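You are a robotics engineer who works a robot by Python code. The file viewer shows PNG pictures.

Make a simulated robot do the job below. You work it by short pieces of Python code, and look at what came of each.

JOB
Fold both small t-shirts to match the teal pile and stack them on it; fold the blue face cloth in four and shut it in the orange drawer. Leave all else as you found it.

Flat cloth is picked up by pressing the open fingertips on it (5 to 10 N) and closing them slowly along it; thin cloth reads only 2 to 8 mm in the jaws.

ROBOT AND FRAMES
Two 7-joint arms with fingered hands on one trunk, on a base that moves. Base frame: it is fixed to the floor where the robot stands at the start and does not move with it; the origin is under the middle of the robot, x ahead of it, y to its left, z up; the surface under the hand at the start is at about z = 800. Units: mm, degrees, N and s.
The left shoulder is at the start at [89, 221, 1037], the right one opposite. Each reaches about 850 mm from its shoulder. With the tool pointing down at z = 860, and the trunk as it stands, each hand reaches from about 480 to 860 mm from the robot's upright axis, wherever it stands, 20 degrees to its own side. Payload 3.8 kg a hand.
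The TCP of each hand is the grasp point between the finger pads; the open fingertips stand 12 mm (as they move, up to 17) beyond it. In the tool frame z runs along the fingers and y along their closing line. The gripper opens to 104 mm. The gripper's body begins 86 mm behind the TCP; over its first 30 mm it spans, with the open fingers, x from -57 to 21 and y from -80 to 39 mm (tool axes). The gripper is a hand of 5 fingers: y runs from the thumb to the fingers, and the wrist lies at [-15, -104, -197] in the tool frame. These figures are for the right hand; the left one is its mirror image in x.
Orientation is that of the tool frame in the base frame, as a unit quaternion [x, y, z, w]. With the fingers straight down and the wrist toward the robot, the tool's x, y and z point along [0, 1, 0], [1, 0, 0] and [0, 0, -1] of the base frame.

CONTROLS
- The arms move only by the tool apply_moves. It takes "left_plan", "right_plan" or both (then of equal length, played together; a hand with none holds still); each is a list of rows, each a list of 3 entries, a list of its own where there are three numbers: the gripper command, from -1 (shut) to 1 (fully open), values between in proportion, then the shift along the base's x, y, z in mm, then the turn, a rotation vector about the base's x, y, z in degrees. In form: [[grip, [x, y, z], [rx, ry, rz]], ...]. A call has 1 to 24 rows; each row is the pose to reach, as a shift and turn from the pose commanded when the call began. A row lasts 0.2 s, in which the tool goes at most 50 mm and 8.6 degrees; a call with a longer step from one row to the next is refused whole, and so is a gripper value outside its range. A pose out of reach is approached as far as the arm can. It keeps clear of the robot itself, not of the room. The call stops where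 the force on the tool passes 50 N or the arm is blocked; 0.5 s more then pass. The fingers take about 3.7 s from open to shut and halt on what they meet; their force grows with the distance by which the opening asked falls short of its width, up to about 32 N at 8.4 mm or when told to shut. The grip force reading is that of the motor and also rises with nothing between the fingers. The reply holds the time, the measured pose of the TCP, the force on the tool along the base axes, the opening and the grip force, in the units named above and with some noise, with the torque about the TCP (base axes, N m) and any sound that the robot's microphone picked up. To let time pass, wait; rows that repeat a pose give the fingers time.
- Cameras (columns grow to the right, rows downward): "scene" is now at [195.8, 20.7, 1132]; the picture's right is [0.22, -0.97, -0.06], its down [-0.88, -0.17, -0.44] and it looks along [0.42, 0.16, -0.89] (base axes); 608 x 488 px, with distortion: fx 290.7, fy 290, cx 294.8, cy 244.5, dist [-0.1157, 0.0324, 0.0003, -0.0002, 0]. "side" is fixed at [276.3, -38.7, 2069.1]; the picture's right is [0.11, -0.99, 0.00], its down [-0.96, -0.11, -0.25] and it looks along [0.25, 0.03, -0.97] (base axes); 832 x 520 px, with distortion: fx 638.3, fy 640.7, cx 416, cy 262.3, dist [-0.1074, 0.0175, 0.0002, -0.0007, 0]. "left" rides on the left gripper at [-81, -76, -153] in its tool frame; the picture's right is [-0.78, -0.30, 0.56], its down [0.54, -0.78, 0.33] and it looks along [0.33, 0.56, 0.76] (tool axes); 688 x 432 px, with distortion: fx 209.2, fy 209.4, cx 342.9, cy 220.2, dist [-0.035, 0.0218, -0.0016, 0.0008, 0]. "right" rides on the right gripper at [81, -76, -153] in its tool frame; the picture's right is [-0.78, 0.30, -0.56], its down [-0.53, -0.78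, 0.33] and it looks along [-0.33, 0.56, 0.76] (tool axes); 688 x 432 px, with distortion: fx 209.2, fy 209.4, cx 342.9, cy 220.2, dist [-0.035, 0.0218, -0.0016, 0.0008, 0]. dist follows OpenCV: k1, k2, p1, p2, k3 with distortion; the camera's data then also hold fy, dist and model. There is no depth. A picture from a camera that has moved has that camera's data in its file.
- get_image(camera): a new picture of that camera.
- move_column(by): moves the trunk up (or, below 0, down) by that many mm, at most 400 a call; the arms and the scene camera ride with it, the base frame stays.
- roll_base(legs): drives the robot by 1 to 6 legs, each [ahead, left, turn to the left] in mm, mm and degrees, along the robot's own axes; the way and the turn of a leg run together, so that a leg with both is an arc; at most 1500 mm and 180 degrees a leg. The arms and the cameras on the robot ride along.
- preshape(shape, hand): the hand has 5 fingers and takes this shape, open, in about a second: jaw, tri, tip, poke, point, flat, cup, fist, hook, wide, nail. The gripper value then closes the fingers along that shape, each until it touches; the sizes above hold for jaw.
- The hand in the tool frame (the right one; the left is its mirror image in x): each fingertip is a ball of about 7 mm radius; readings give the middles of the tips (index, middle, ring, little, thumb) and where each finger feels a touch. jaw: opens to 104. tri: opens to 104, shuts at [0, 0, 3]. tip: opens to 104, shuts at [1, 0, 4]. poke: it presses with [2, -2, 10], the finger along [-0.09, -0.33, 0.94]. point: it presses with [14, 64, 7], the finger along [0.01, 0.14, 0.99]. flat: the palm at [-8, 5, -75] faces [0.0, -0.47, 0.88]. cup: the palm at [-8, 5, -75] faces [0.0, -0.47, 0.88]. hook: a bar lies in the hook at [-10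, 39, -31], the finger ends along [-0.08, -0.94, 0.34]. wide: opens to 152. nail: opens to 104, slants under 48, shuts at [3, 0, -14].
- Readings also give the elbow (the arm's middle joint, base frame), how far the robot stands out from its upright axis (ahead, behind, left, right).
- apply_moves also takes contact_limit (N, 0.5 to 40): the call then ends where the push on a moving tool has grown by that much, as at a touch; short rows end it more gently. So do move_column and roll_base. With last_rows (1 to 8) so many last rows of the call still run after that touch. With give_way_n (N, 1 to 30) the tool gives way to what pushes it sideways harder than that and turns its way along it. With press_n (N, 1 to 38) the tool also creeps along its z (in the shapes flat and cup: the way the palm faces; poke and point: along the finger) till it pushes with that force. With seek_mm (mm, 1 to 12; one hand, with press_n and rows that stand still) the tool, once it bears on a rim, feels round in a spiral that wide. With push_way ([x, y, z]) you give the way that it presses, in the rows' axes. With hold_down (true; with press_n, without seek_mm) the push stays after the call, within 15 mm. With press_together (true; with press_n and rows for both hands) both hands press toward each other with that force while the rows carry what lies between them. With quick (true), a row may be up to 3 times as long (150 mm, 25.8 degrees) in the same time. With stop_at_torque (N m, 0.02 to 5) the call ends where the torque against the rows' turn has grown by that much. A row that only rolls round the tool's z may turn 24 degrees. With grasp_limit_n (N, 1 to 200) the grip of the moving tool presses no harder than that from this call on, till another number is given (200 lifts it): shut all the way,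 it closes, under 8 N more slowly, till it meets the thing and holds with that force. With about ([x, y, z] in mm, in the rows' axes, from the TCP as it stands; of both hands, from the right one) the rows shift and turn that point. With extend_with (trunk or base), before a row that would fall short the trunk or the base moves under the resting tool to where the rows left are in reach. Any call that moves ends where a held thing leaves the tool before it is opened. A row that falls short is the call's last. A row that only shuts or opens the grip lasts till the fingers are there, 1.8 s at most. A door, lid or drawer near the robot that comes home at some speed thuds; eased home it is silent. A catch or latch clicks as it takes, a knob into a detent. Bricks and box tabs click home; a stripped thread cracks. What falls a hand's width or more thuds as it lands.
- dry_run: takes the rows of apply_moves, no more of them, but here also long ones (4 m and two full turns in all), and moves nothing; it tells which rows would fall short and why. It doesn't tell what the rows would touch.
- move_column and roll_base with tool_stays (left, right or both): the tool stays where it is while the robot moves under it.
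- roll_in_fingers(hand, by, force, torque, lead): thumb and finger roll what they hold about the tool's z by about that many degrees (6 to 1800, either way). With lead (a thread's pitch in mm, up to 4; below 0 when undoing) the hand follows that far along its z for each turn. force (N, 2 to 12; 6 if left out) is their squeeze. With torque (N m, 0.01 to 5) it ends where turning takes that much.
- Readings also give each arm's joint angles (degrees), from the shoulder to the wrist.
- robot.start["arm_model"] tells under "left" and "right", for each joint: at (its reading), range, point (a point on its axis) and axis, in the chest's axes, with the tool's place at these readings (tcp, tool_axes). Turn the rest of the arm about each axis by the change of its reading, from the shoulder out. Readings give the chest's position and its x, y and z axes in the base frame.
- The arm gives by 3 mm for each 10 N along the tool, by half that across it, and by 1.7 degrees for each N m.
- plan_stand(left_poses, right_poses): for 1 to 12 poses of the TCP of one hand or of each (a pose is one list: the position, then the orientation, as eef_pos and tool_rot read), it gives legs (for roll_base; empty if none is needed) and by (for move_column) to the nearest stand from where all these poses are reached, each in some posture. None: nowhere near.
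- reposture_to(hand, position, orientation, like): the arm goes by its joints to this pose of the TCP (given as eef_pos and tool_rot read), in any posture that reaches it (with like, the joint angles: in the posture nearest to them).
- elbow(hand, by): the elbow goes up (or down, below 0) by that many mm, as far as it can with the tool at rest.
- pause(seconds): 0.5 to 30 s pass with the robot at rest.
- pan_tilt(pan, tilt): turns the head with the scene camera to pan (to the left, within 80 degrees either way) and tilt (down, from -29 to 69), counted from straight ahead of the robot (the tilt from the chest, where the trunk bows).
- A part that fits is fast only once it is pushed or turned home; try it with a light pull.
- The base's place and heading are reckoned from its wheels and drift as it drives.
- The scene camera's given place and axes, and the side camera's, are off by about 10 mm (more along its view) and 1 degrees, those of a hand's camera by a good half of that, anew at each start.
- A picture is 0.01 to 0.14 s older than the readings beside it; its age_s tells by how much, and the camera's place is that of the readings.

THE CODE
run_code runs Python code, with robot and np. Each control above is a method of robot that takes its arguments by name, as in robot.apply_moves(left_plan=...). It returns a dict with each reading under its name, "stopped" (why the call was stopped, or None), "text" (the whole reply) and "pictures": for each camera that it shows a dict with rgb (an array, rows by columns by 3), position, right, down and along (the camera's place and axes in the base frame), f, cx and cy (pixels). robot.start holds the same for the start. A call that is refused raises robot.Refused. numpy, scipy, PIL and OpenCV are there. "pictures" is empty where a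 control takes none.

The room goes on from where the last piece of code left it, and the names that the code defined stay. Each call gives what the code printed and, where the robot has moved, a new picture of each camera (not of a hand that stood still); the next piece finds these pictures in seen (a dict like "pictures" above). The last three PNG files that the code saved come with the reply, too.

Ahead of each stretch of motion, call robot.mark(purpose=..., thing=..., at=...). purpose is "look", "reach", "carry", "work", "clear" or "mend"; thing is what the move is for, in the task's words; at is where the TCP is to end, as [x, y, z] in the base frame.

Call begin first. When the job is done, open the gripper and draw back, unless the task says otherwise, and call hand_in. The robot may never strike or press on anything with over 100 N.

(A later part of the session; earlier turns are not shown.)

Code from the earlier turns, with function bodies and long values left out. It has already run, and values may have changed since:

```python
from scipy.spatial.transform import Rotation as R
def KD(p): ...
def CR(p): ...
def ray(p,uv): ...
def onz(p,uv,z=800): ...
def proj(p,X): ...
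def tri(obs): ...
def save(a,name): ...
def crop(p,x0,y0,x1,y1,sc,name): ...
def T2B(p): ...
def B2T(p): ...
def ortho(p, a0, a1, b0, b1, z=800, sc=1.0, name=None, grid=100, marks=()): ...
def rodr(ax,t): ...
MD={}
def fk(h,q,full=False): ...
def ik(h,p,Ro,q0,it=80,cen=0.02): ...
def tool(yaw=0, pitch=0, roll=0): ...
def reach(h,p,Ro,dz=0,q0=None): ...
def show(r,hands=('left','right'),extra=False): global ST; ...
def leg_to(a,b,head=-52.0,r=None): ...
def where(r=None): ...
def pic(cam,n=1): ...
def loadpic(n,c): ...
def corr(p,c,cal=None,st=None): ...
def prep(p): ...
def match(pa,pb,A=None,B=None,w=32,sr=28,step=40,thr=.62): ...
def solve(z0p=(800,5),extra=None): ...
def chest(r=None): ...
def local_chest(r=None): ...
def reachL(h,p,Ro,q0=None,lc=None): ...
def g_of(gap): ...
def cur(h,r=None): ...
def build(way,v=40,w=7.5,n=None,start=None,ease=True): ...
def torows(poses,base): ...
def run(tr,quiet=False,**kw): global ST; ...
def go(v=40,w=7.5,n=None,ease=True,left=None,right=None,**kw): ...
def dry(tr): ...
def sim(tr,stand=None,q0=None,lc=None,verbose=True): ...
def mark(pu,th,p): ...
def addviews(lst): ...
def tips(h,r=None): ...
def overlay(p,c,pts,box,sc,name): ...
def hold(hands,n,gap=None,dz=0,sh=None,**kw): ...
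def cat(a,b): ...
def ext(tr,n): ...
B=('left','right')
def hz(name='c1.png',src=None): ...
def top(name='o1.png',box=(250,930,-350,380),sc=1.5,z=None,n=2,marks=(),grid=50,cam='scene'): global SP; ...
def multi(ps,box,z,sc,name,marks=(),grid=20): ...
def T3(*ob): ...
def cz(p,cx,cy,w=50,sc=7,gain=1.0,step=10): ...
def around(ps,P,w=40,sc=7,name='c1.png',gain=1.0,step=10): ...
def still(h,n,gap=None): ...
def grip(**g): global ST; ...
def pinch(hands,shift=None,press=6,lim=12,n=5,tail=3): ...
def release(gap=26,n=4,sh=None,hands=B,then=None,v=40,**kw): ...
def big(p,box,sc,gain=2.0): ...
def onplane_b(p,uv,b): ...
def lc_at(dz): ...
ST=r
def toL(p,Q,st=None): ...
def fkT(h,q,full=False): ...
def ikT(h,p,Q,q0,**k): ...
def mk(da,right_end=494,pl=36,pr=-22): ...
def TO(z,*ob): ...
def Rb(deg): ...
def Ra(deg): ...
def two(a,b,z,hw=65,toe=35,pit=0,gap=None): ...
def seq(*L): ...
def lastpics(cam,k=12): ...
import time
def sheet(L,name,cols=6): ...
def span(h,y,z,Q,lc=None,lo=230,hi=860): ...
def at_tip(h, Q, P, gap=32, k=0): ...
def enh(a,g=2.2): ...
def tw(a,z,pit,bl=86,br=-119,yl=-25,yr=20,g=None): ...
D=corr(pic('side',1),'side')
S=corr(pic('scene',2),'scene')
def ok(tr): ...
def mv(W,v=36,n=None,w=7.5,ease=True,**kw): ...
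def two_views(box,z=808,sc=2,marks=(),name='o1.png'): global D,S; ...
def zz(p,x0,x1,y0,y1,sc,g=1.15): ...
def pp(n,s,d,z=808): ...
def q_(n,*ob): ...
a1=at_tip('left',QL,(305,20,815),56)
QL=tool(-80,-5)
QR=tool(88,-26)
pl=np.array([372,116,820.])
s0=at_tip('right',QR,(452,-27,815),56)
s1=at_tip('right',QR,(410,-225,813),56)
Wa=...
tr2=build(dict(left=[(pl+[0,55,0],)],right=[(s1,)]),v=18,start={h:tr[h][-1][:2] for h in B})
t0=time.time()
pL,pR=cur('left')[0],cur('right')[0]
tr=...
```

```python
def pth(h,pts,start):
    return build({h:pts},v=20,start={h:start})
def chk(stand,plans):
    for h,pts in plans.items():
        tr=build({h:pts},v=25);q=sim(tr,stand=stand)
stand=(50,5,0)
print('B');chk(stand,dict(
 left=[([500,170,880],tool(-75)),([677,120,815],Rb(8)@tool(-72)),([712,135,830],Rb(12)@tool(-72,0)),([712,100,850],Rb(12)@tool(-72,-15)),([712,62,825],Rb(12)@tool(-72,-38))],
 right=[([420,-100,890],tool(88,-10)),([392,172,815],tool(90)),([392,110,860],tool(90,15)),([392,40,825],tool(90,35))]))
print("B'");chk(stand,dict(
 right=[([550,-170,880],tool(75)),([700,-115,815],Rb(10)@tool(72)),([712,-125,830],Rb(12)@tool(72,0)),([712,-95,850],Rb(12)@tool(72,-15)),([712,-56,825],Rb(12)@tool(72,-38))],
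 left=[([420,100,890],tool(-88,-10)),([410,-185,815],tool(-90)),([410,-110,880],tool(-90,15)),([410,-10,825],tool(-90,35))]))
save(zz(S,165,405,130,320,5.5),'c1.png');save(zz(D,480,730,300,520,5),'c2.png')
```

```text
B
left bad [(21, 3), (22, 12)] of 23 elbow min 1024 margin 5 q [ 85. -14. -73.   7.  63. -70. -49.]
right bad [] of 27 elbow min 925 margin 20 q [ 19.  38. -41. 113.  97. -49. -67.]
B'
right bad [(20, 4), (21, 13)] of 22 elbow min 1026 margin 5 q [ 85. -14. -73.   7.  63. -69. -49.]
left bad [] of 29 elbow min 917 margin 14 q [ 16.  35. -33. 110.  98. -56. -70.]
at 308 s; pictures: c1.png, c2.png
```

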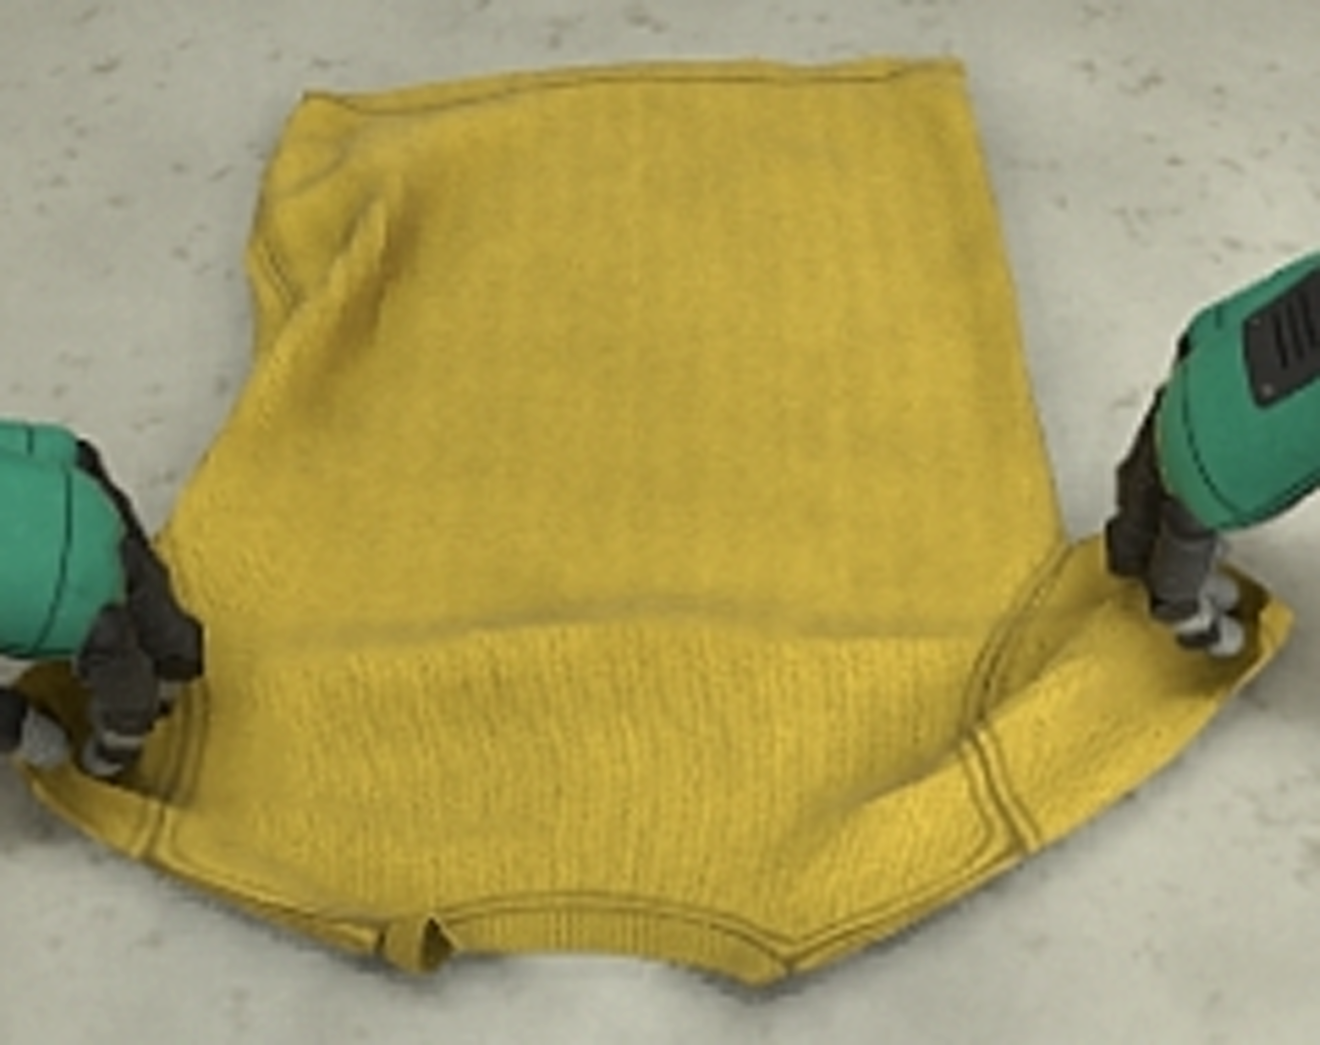

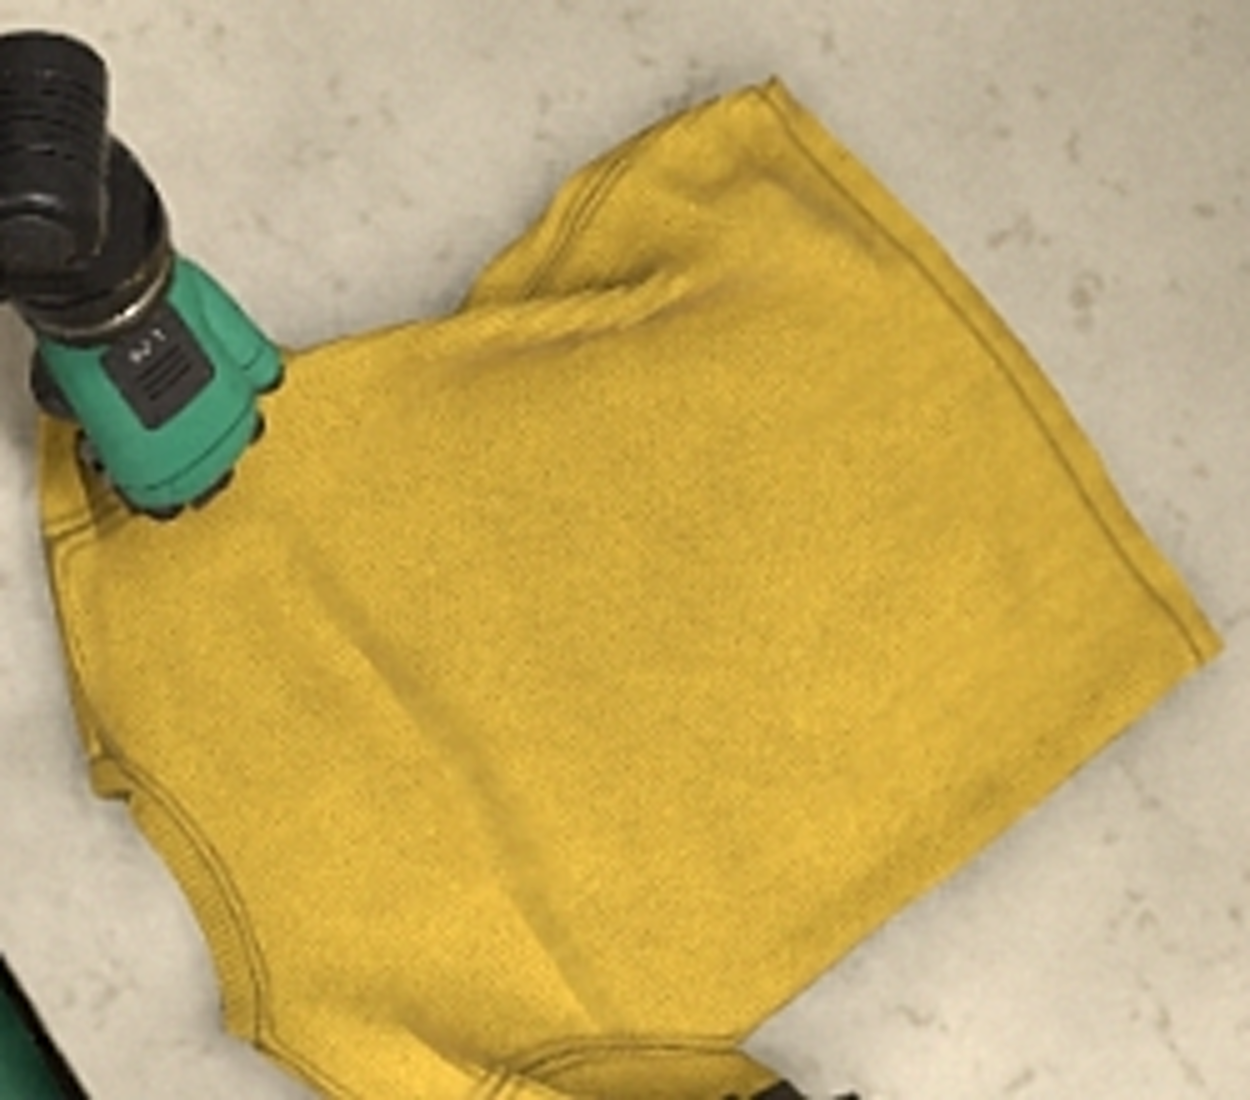

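```python
def q4s(h,pts,stand,lc=None):
    out=[];q=ST[h+'_joint angles'];lc=lc or local_chest();Z=R.from_euler('z',stand[2],degrees=True).as_matrix()
    tr=build({h:pts},v=25)[h];E=[];Q4=[];mg=[];el=[]
    for p,Q,g in tr:
        q,e1,e2=reachL(h,Z.T@(p-[stand[0],stand[1],0]),Z.T@Q,q,lc);E.append(max(e1,3*e2));Q4.append(q[3]);mg.append(np.minimum(q-MD[h]['rng'][:,0],MD[h]['rng'][:,1]-q).min());el.append((lc[1]@fk(h,q,True)[2][3]+lc[0])[2])
    print(h,stand,'err',round(max(E)),'q4',round(min(Q4)),round(max(Q4)),'margin',round(min(mg)),'elbow',round(min(el)))
for st in ((50,5,0),(50,-40,0)):
  for y,rb in ((72,20),(60,15),(60,22)):
    print(y,rb);q4s('left',[([500,170,880],tool(-75)),([677,120,815],Rb(8)@tool(-y)),([712,135,830],Rb(rb)@tool(-y,0)),([712,100,850],Rb(rb)@tool(-y,-15)),([712,62,825],Rb(rb)@tool(-y,0)),([712,62,825],Ra(32)@Rb(rb)@tool(-y,0))],st)
for st in ((50,90,0),(50,130,0),(50,40,15),(50,0,20)):
  for y,rb in ((72,12),(60,15)):
    print(y,rb);q4s('right',[([500,-50,880],tool(75)),([677,120,815],Rb(8)@tool(y)),([712,135,830],Rb(rb)@tool(y,0)),([712,62,825],Ra(38)@Rb(rb)@tool(y,0))],st)
```

```text
72 20
left (50, 5, 0) err 0 q4 58 129 margin 15 elbow 1020
60 15
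left (50, 5, 0) err 0 q4 59 129 margin 15 elbow 1023
60 22
left (50, 5, 0) err 0 q4 67 129 margin 15 elbow 1015
72 20
left (50, -40, 0) err 0 q4 63 127 margin 17 elbow 1016
60 15
left (50, -40, 0) err 0 q4 64 127 margin 17 elbow 1020
60 22
left (50, -40, 0) err 0 q4 71 127 margin 17 elbow 1011
72 12
right (50, 90, 0) err 0 q4 34 118 margin 26 elbow 986
60 15
right (50, 90, 0) err 0 q4 51 118 margin 26 elbow 951
72 12
right (50, 130, 0) err 0 q4 32 115 margin 29 elbow 987
60 15
right (50, 130, 0) err 0 q4 51 115 margin 29 elbow 951
72 12
right (50, 40, 15) err 0 q4 63 131 margin 13 elbow 930
60 15
right (50, 40, 15) err 0 q4 72 131 margin 13 elbow 920
72 12
right (50, 0, 20) err 0 q4 67 136 margin 8 elbow 922
60 15
right (50, 0, 20) err 0 q4 75 136 margin 8 elbow 922
at 308 s; pictures: none, as the robot has not moved
```

```python
t0=time.time()
mark('reach','yellow t-shirt',(677,120,830))
pL,pR=cur('left')[0],cur('right')[0]
r=mv(dict(left=[(pL+[3,3,40],None,14),([520,185,900],tool(-70),30)],right=[(pR+[0,-2,40],None,52),([400,-130,905],tool(88,-8),34)]),v=38)
r=robot.roll_base(legs=[leg_to(42,5)]);show(r);print(where(),time.time()-t0)
two_views((260,760,-270,250),sc=1.6)
```

```text
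t 309.9 stopped None
left T [520.2 185.6 898.6] y [0.34, -0.94, -0.0] z [-0.01, -0.0, -1.0] F [-1.5 -0.3  0.3] gap 30.8 gf 0.1 q [65.3, 64.0, -60.1, 98.1, 102.2, -64.9, -44.9] elb [ 201.8  428.8 1090. ]
right T [ 400.8 -129.7  905.2] y [0.04, 0.99, -0.15] z [-0.01, -0.15, -0.99] F [-0.1  0.4 -1.3] gap 35.0 gf 0.0 q [70.8, 54.4, -68.8, 122.1, 88.6, -71.2, -24.8] elb [ 245.7 -486.3 1081.2]
  | left joints allow a turn about the tool's z of: [140.0, -190.0]
  | right joints allow a turn about the tool's z of: [160.0, -170.0]
t 311.4 stopped None
left T [540.5 229.6 898.9] y [0.34, -0.94, -0.0] z [-0.01, 0.0, -1.0] F [-1.6 -0.5  0.5] gap 30.8 gf 0.1 q [65.2, 64.2, -60.2, 98.4, 102.1, -64.6, -44.9] elb [ 223.1  475.7 1090. ]
right T [419.8 -85.6 904.9] y [0.04, 0.99, -0.15] z [-0.01, -0.15, -0.99] F [ 0.2  0.2 -0.7] gap 35.3 gf 0.0 q [70.8, 54.5, -68.7, 122.1, 88.6, -71.1, -24.9] elb [ 262.8 -440.2 1081.1]
[38.5  4.6 -0.2] 9.39943814277649
at 311 s; pictures: scene, right, left, side, o1.png
```

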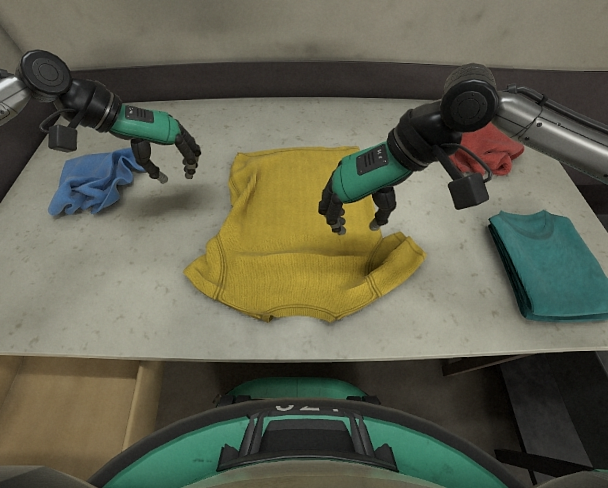

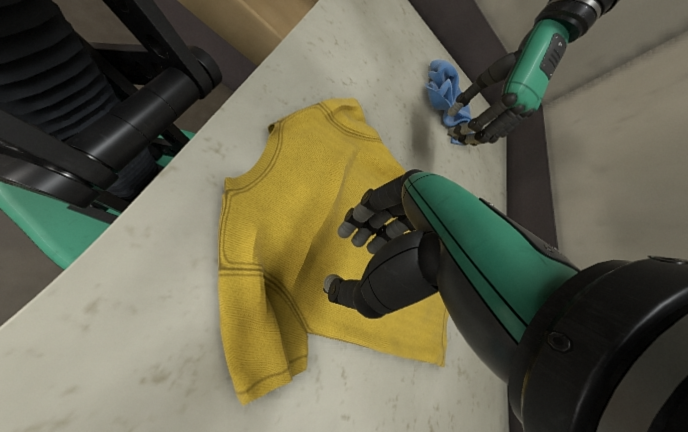

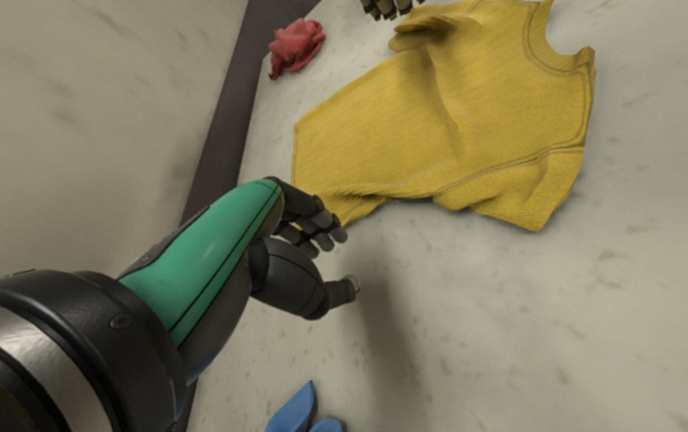

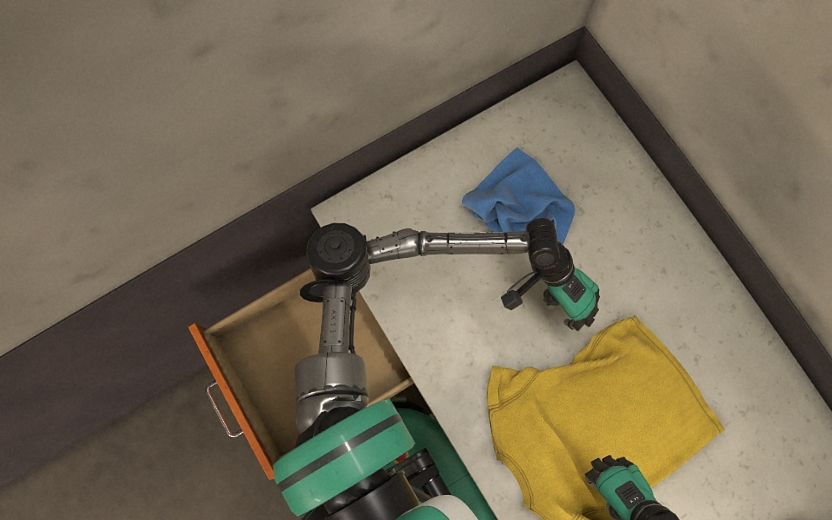

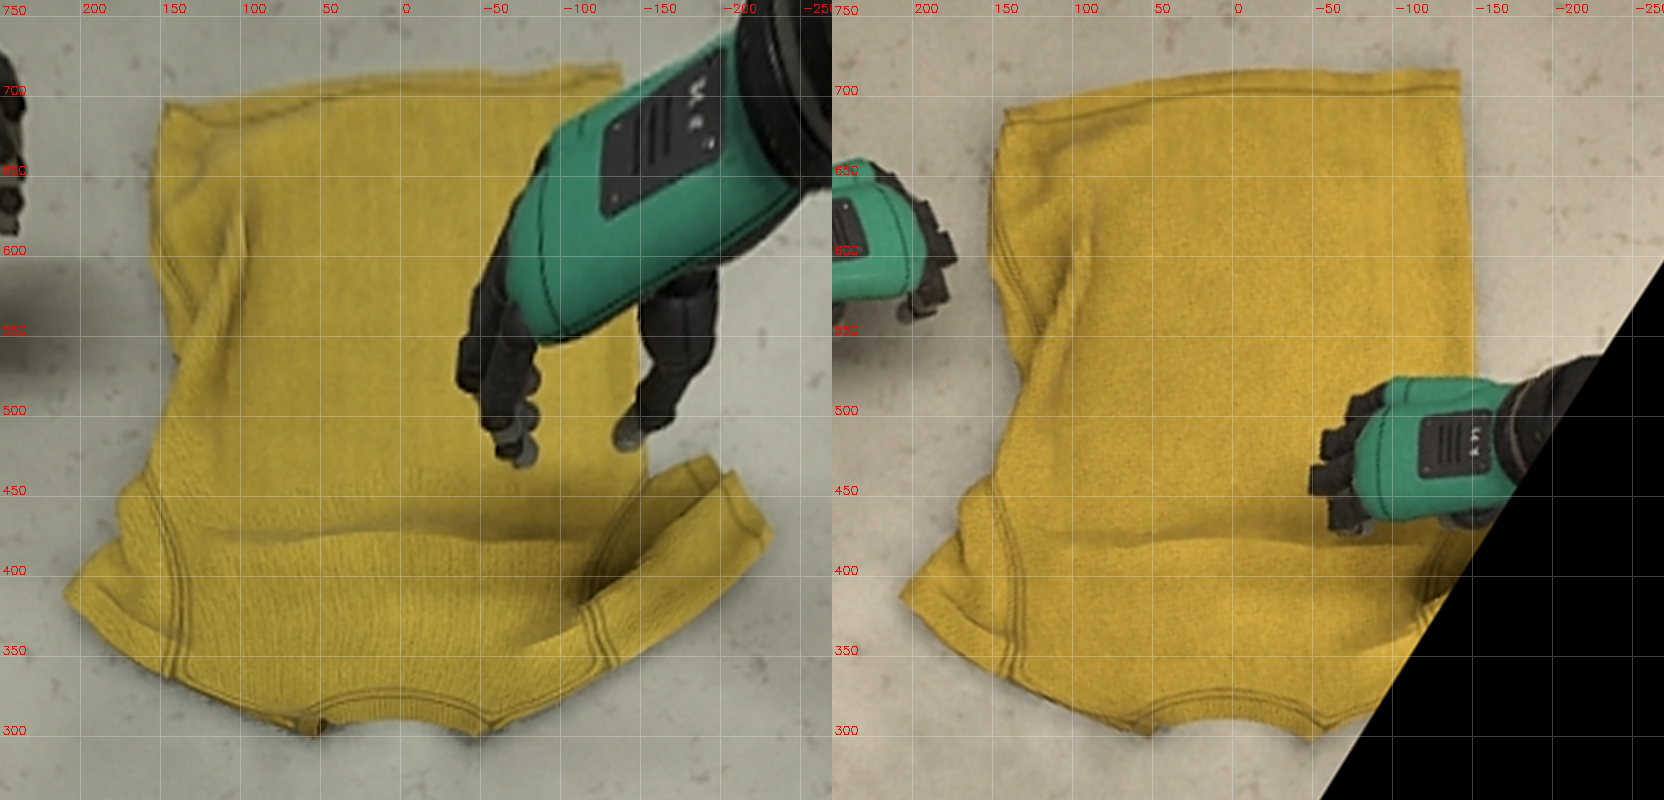

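```python
t0=time.time()
QL=Rb(6)@tool(-65);QR=tool(90)
mark('reach','yellow t-shirt',(674,121,815))
r=mv(dict(left=[([660,140,868],QL,30),([673,121,820],QL,30)],right=[([390,150,872],QR,31),([388,171,822],QR,31)]),v=38)
print(tips('left'),tips('right'));hz();print(time.time()-t0)
```

```text
t 313.7 stopped None
left T [673.  121.5 819. ] y [0.42, -0.91, 0.04] z [0.1, 0.0, -1.0] F [-1.7 -0.2  0.4] gap 30.8 gf 0.1 q [68.9, 32.2, -65.9, 65.3, 88.3, -53.6, -46.4] elb [ 324.   356.  1042.9]
right T [387.7 172.  822. ] y [-0.0, 1.0, -0.0] z [-0.0, -0.0, -1.0] F [-0.   0.9 -0.4] gap 32.2 gf 0.0 q [65.8, 12.7, -82.2, 99.2, 64.5, -58.3, -8.4] elb [ 336.9 -254.2 1007.8]
  | left joints allow a turn about the tool's z of: [40.0, -160.0]
  | right joints allow a turn about the tool's z of: [110.0, -100.0]
[[677.1  99.1 814.9]
 [692.8 106.6 816.9]
 [706.5 112.7 821.9]
 [720.7 118.2 835.6]
 [663.6 142.6 815. ]] [[381.4 194.9 818.1]
 [398.4 195.3 818.3]
 [414.9 195.7 822.5]
 [431.2 197.5 833.8]
 [387.1 148.7 819.4]]
8.167124509811401
at 314 s; pictures: scene, right, left, side, c1.png
```

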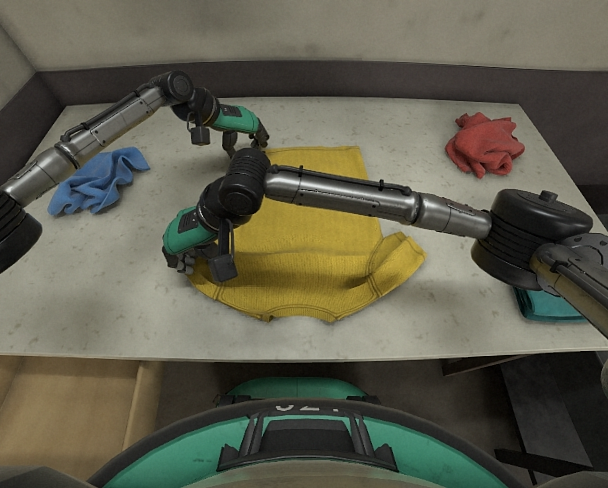

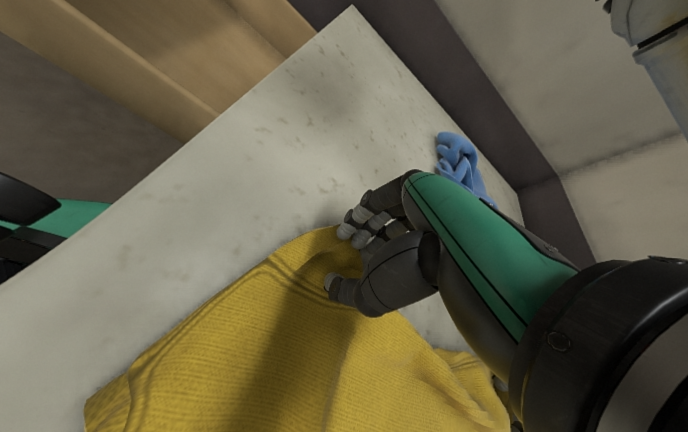

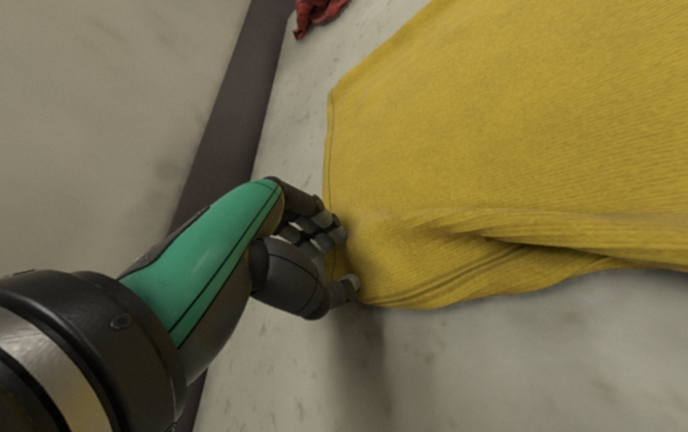

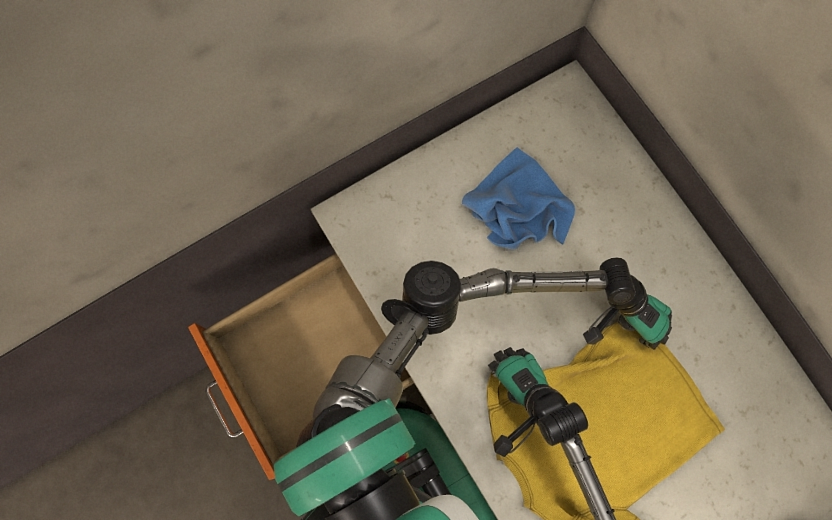

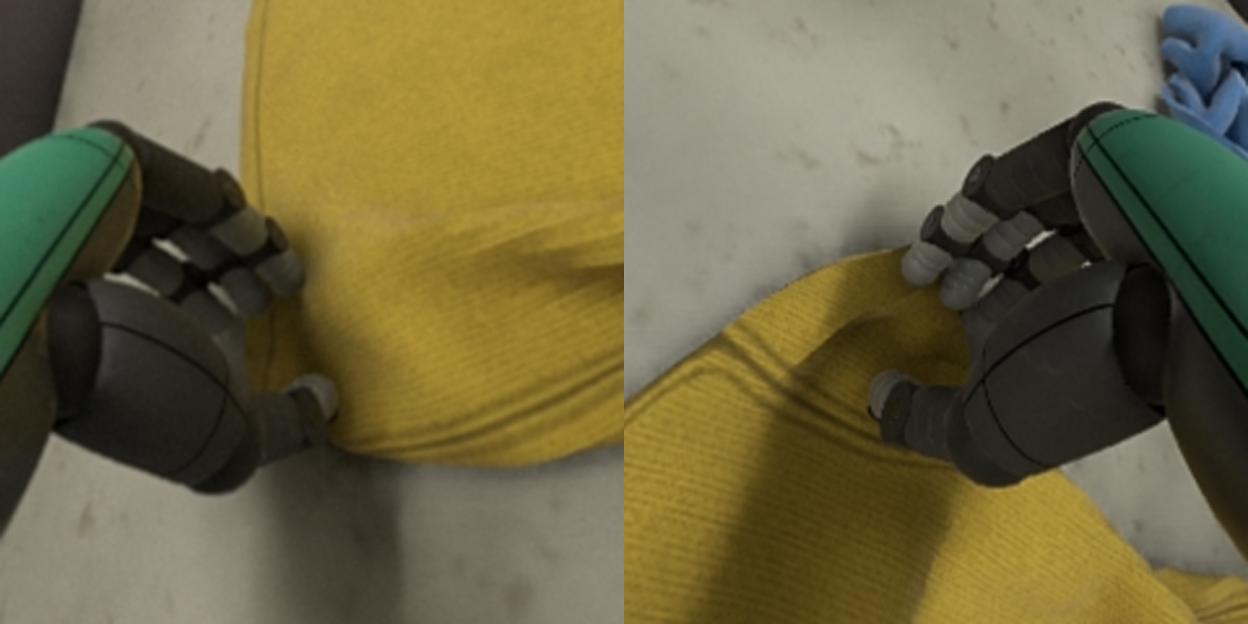

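```python
t0=time.time()
mark('work','yellow t-shirt',(715,140,822))
r=pinch(B,shift={'left':-8,'right':-10},press=6,lim=14)
if min(r['left_finger_gap'],r['right_finger_gap'])>2:
    pL,pR=cur('left')[0],cur('right')[0]
    r=mv(dict(left=[(pL+[3,1,9],),([712,139,824],Rb(12)@tool(-65))],right=[(pR+[0,0,8],),([387,163,824],)]),v=14)
print(time.time()-t0);two_views((260,760,-270,250),sc=1.6)
```

```text
pressed [('left', array([673.6, 121.3, 814.9]), 7.6), ('right', array([387.3, 172.7, 813. ]), 4.7)]
t 317.1 stopped None
left T [671.2 127.8 813.1] y [0.42, -0.91, 0.05] z [0.11, -0.01, -0.99] F [-1.7 -1.6  6.9] gap 11.2 gf 14.0 q [67.6, 33.0, -65.2, 65.5, 88.7, -52.8, -47.8] elb [ 318.9  359.8 1039. ]
right T [387.5 163.3 811.9] y [-0.0, 1.0, 0.01] z [0.0, 0.01, -1.0] F [0.7 2.4 6.8] gap 10.9 gf 14.2 q [64.5, 14.5, -82.5, 99.9, 64.1, -56.8, -9.7] elb [ 332.3 -263.4 1003.1]
  | left_mean force: [-2.41, 0.05, 6.25]
  | right_mean force: [1.9, 1.28, 6.16]
  | left joints allow a turn about the tool's z of: [40.0, -160.0]
  | right joints allow a turn about the tool's z of: [110.0, -100.0]
t 318.9 stopped None
left T [710.7 140.6 819.4] y [0.41, -0.91, 0.08] z [0.2, 0.0, -0.98] F [-3.2 -0.3  0.1] gap 5.6 gf 14.4 q [68.9, 29.3, -62.8, 57.1, 89.1, -50.6, -56.3] elb [ 329.8  343.8 1040.8]
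right T [388.3 161.6 819.8] y [-0.0, 1.0, -0.0] z [0.0, -0.0, -1.0] F [ 1.3  0.7 -0.9] gap 5.9 gf 14.1 q [65.2, 14.7, -81.9, 100.7, 64.6, -58.2, -9.0] elb [ 334.4 -263.8 1005.8]
  | left joints allow a turn about the tool's z of: [20.0, -150.0]
  | right joints allow a turn about the tool's z of: [110.0, -110.0]
48.883158683776855
at 319 s; pictures: scene, right, left, side, o1.png
```

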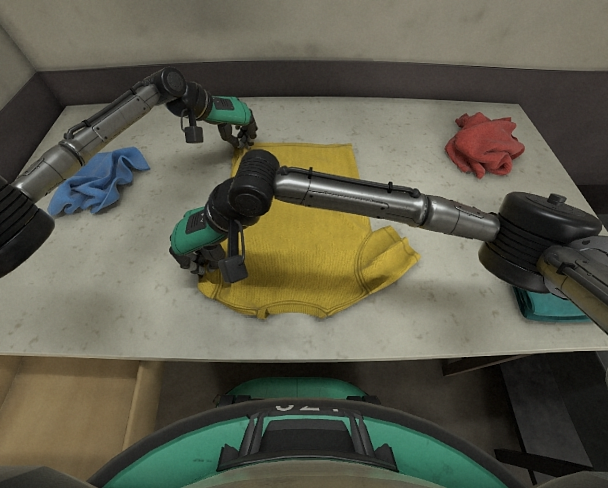

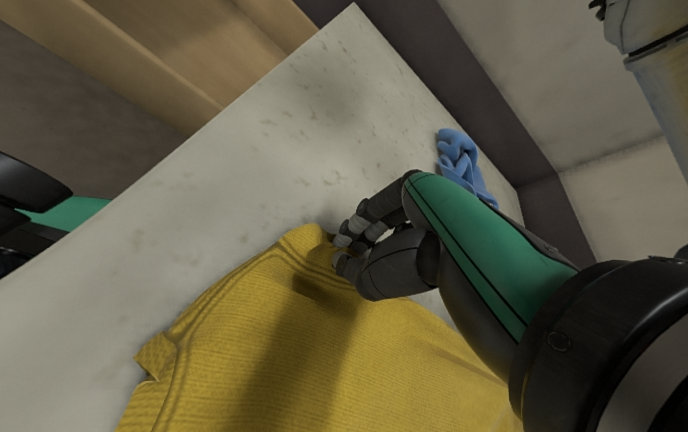

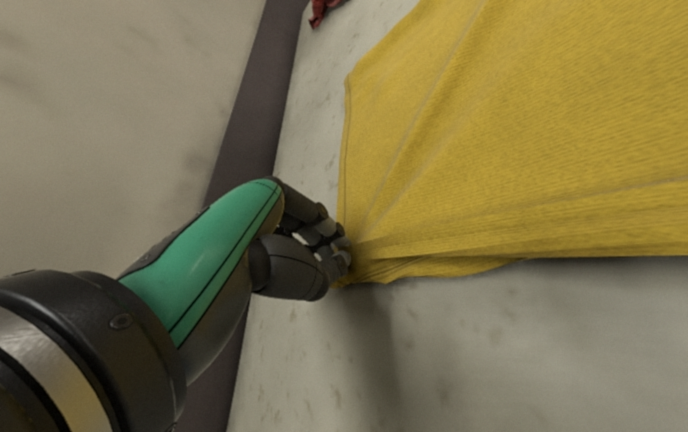

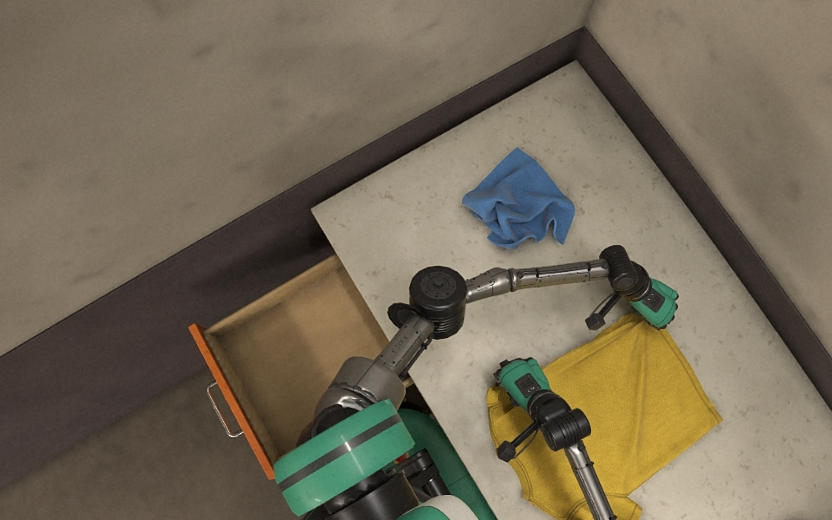

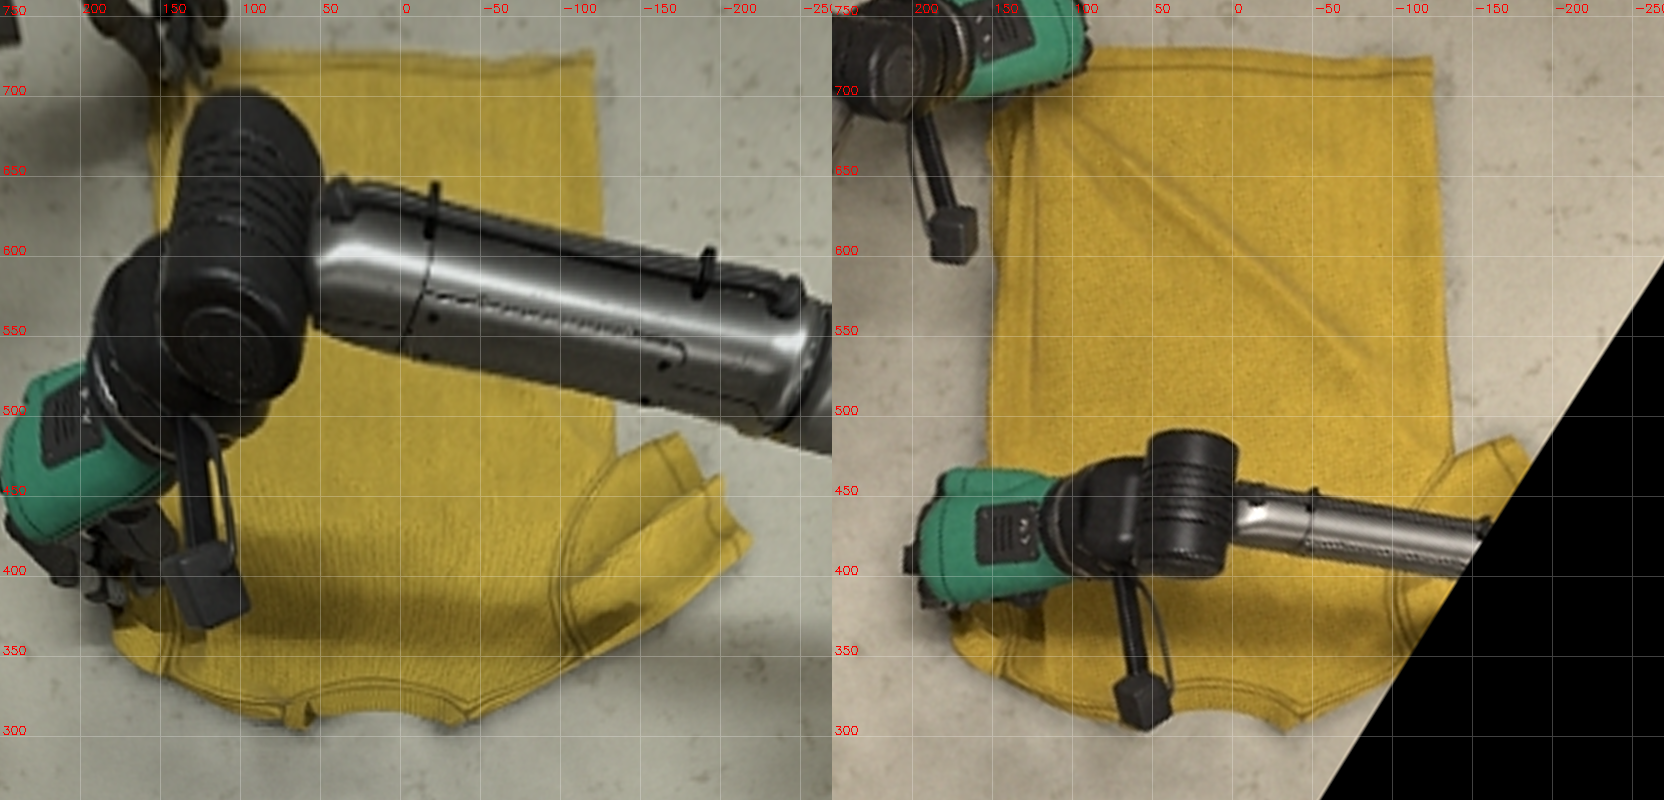

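```python
t0=time.time()
QL=Rb(13)@tool(-65);QR=tool(90)
mark('work','yellow t-shirt',(707,86,828))
r=mv(dict(left=[([708,136,840],Ra(4)@QL),([707,116,853],Ra(16)@QL),([707,88,832],Ra(32)@QL)],
          right=[([388,152,846],Ra(4)@QR),([388,120,866],Ra(16)@QR),([388,74,836],Ra(32)@QR)]),v=13)
print(time.time()-t0);two_views((260,760,-270,250),sc=1.6,z=810)
```

```text
t 321.9 stopped None
left T [708.3  87.5 832.3] y [0.42, -0.82, -0.4] z [0.23, 0.52, -0.82] F [-2.8 -0.8  0.1] gap 4.2 gf 14.0 q [81.4, 14.2, -82.1, 55.4, 60.2, -62.4, -30.8] elb [ 368.2  266.6 1082.1]
right T [388.2  73.6 835.4] y [0.0, 0.85, 0.53] z [0.0, 0.53, -0.85] F [0.6 1.2 0. ] gap 4.2 gf 13.8 q [42.3, 43.1, -66.2, 113.1, 101.2, -33.5, -58.2] elb [ 228.2 -397.9  975. ]
  | left joints allow a turn about the tool's z of: [20.0, -110.0]
  | right joints allow a turn about the tool's z of: [10.0, -170.0]
27.341578006744385
at 322 s; pictures: scene, right, left, side, o1.png
```

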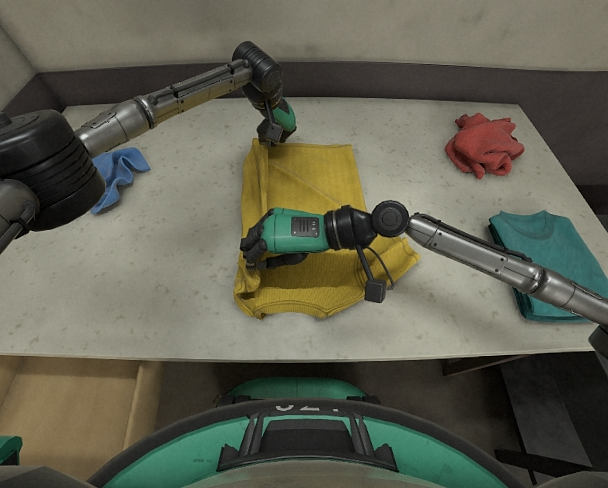

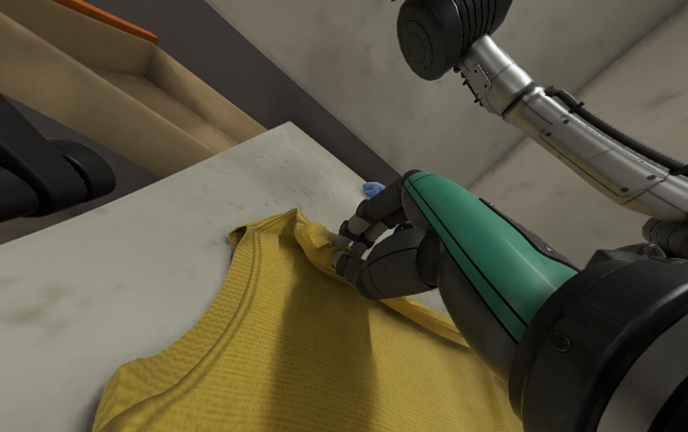

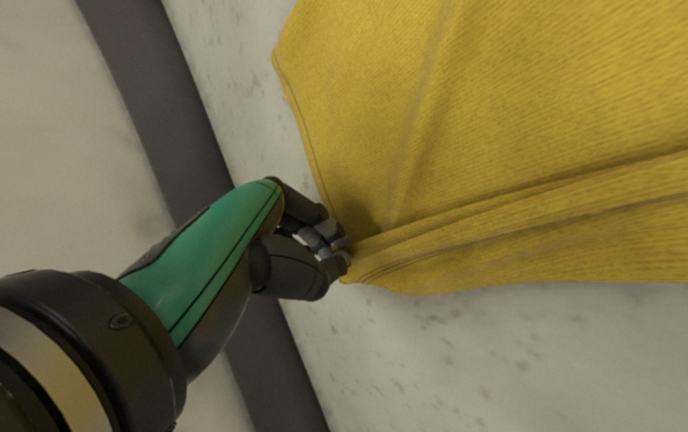

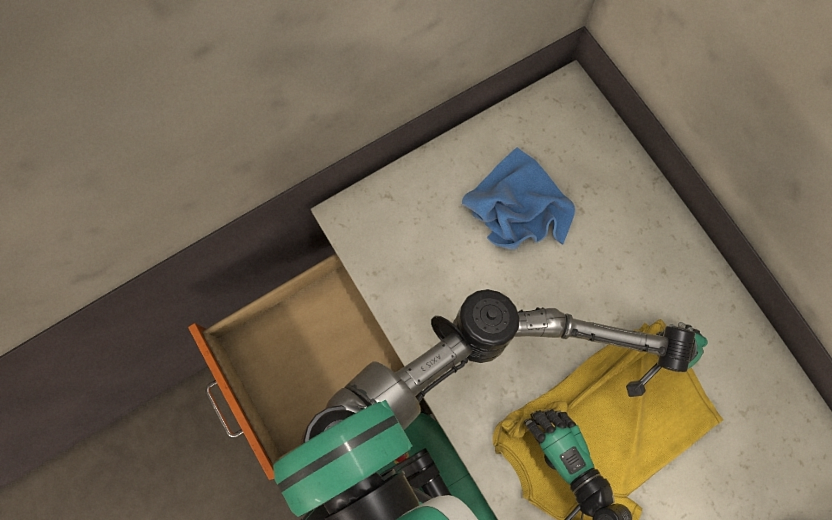

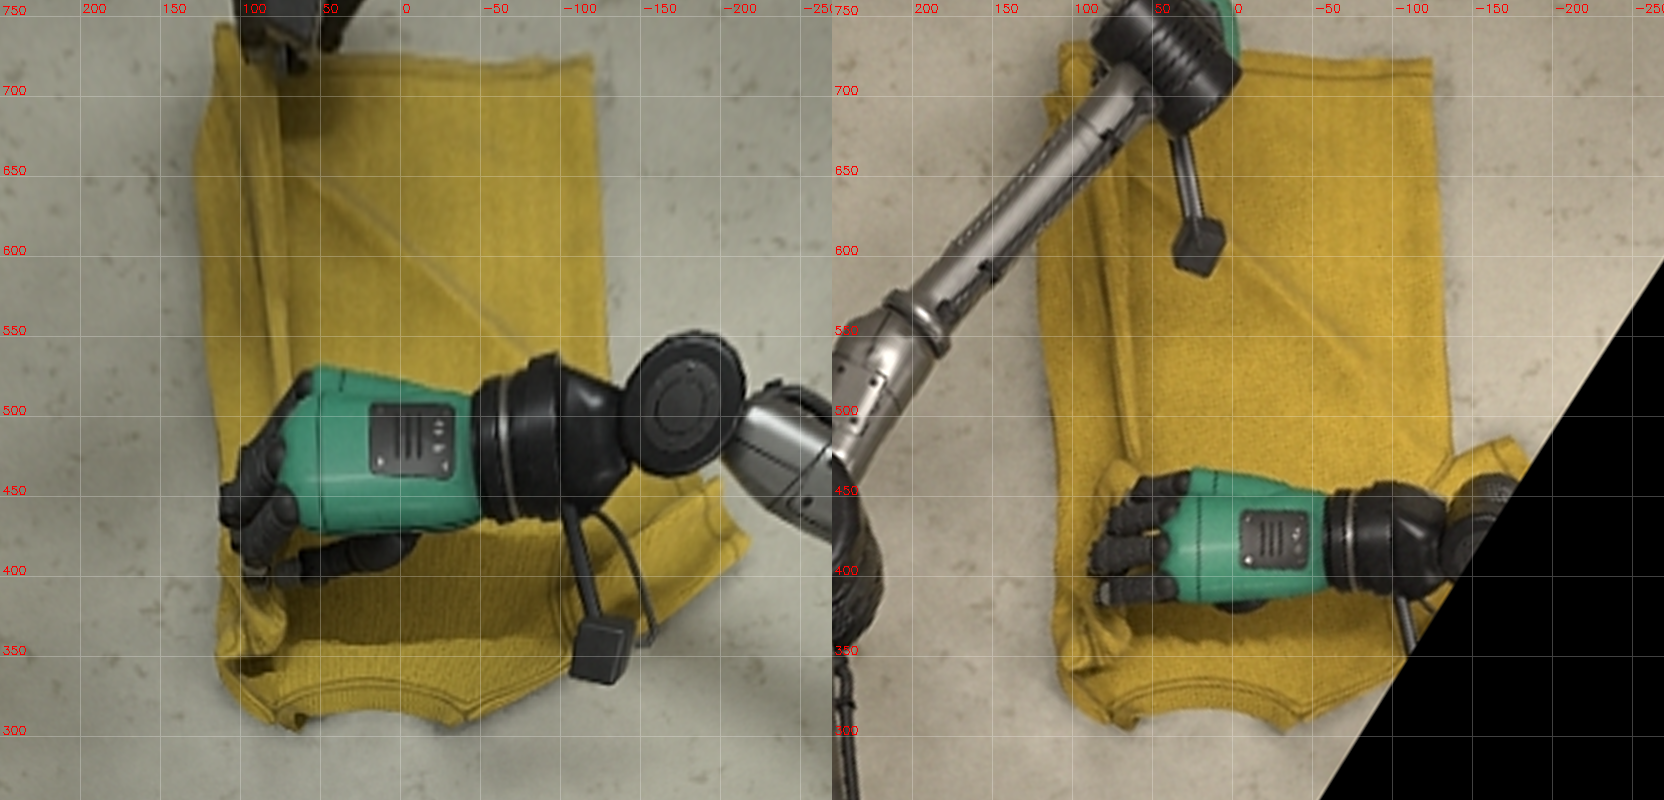

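```python
t0=time.time()
r=mv(dict(left=[([706,66,838],Ra(32)@QL),([705,44,826],Ra(33)@QL)],
          right=[([388,62,839],Ra(34)@QR),([388,50,829],Ra(36)@QR)]),v=11)
print(time.time()-t0);two_views((260,760,-270,250),sc=1.6,z=810)
```

```text
t 323.6 stopped None
left T [704.2  44.4 826. ] y [0.41, -0.81, -0.41] z [0.22, 0.53, -0.82] F [-2.5 -0.6  0. ] gap 4.2 gf 14.6 q [81.3, 6.2, -82.3, 48.5, 59.0, -63.0, -30.0] elb [ 370.6  225.7 1080.9]
right T [387.6  50.1 829.2] y [-0.0, 0.81, 0.59] z [0.0, 0.59, -0.81] F [ 0.2  1.5 -0.3] gap 2.8 gf 14.1 q [35.3, 45.7, -60.2, 112.0, 111.6, -35.9, -71.7] elb [ 203.4 -408.8  968. ]
  | left joints allow a turn about the tool's z of: [20.0, -100.0]
  | right joints allow a turn about the tool's z of: [20.0, -170.0]
13.133709907531738
at 324 s; pictures: scene, right, left, side, o1.png
```

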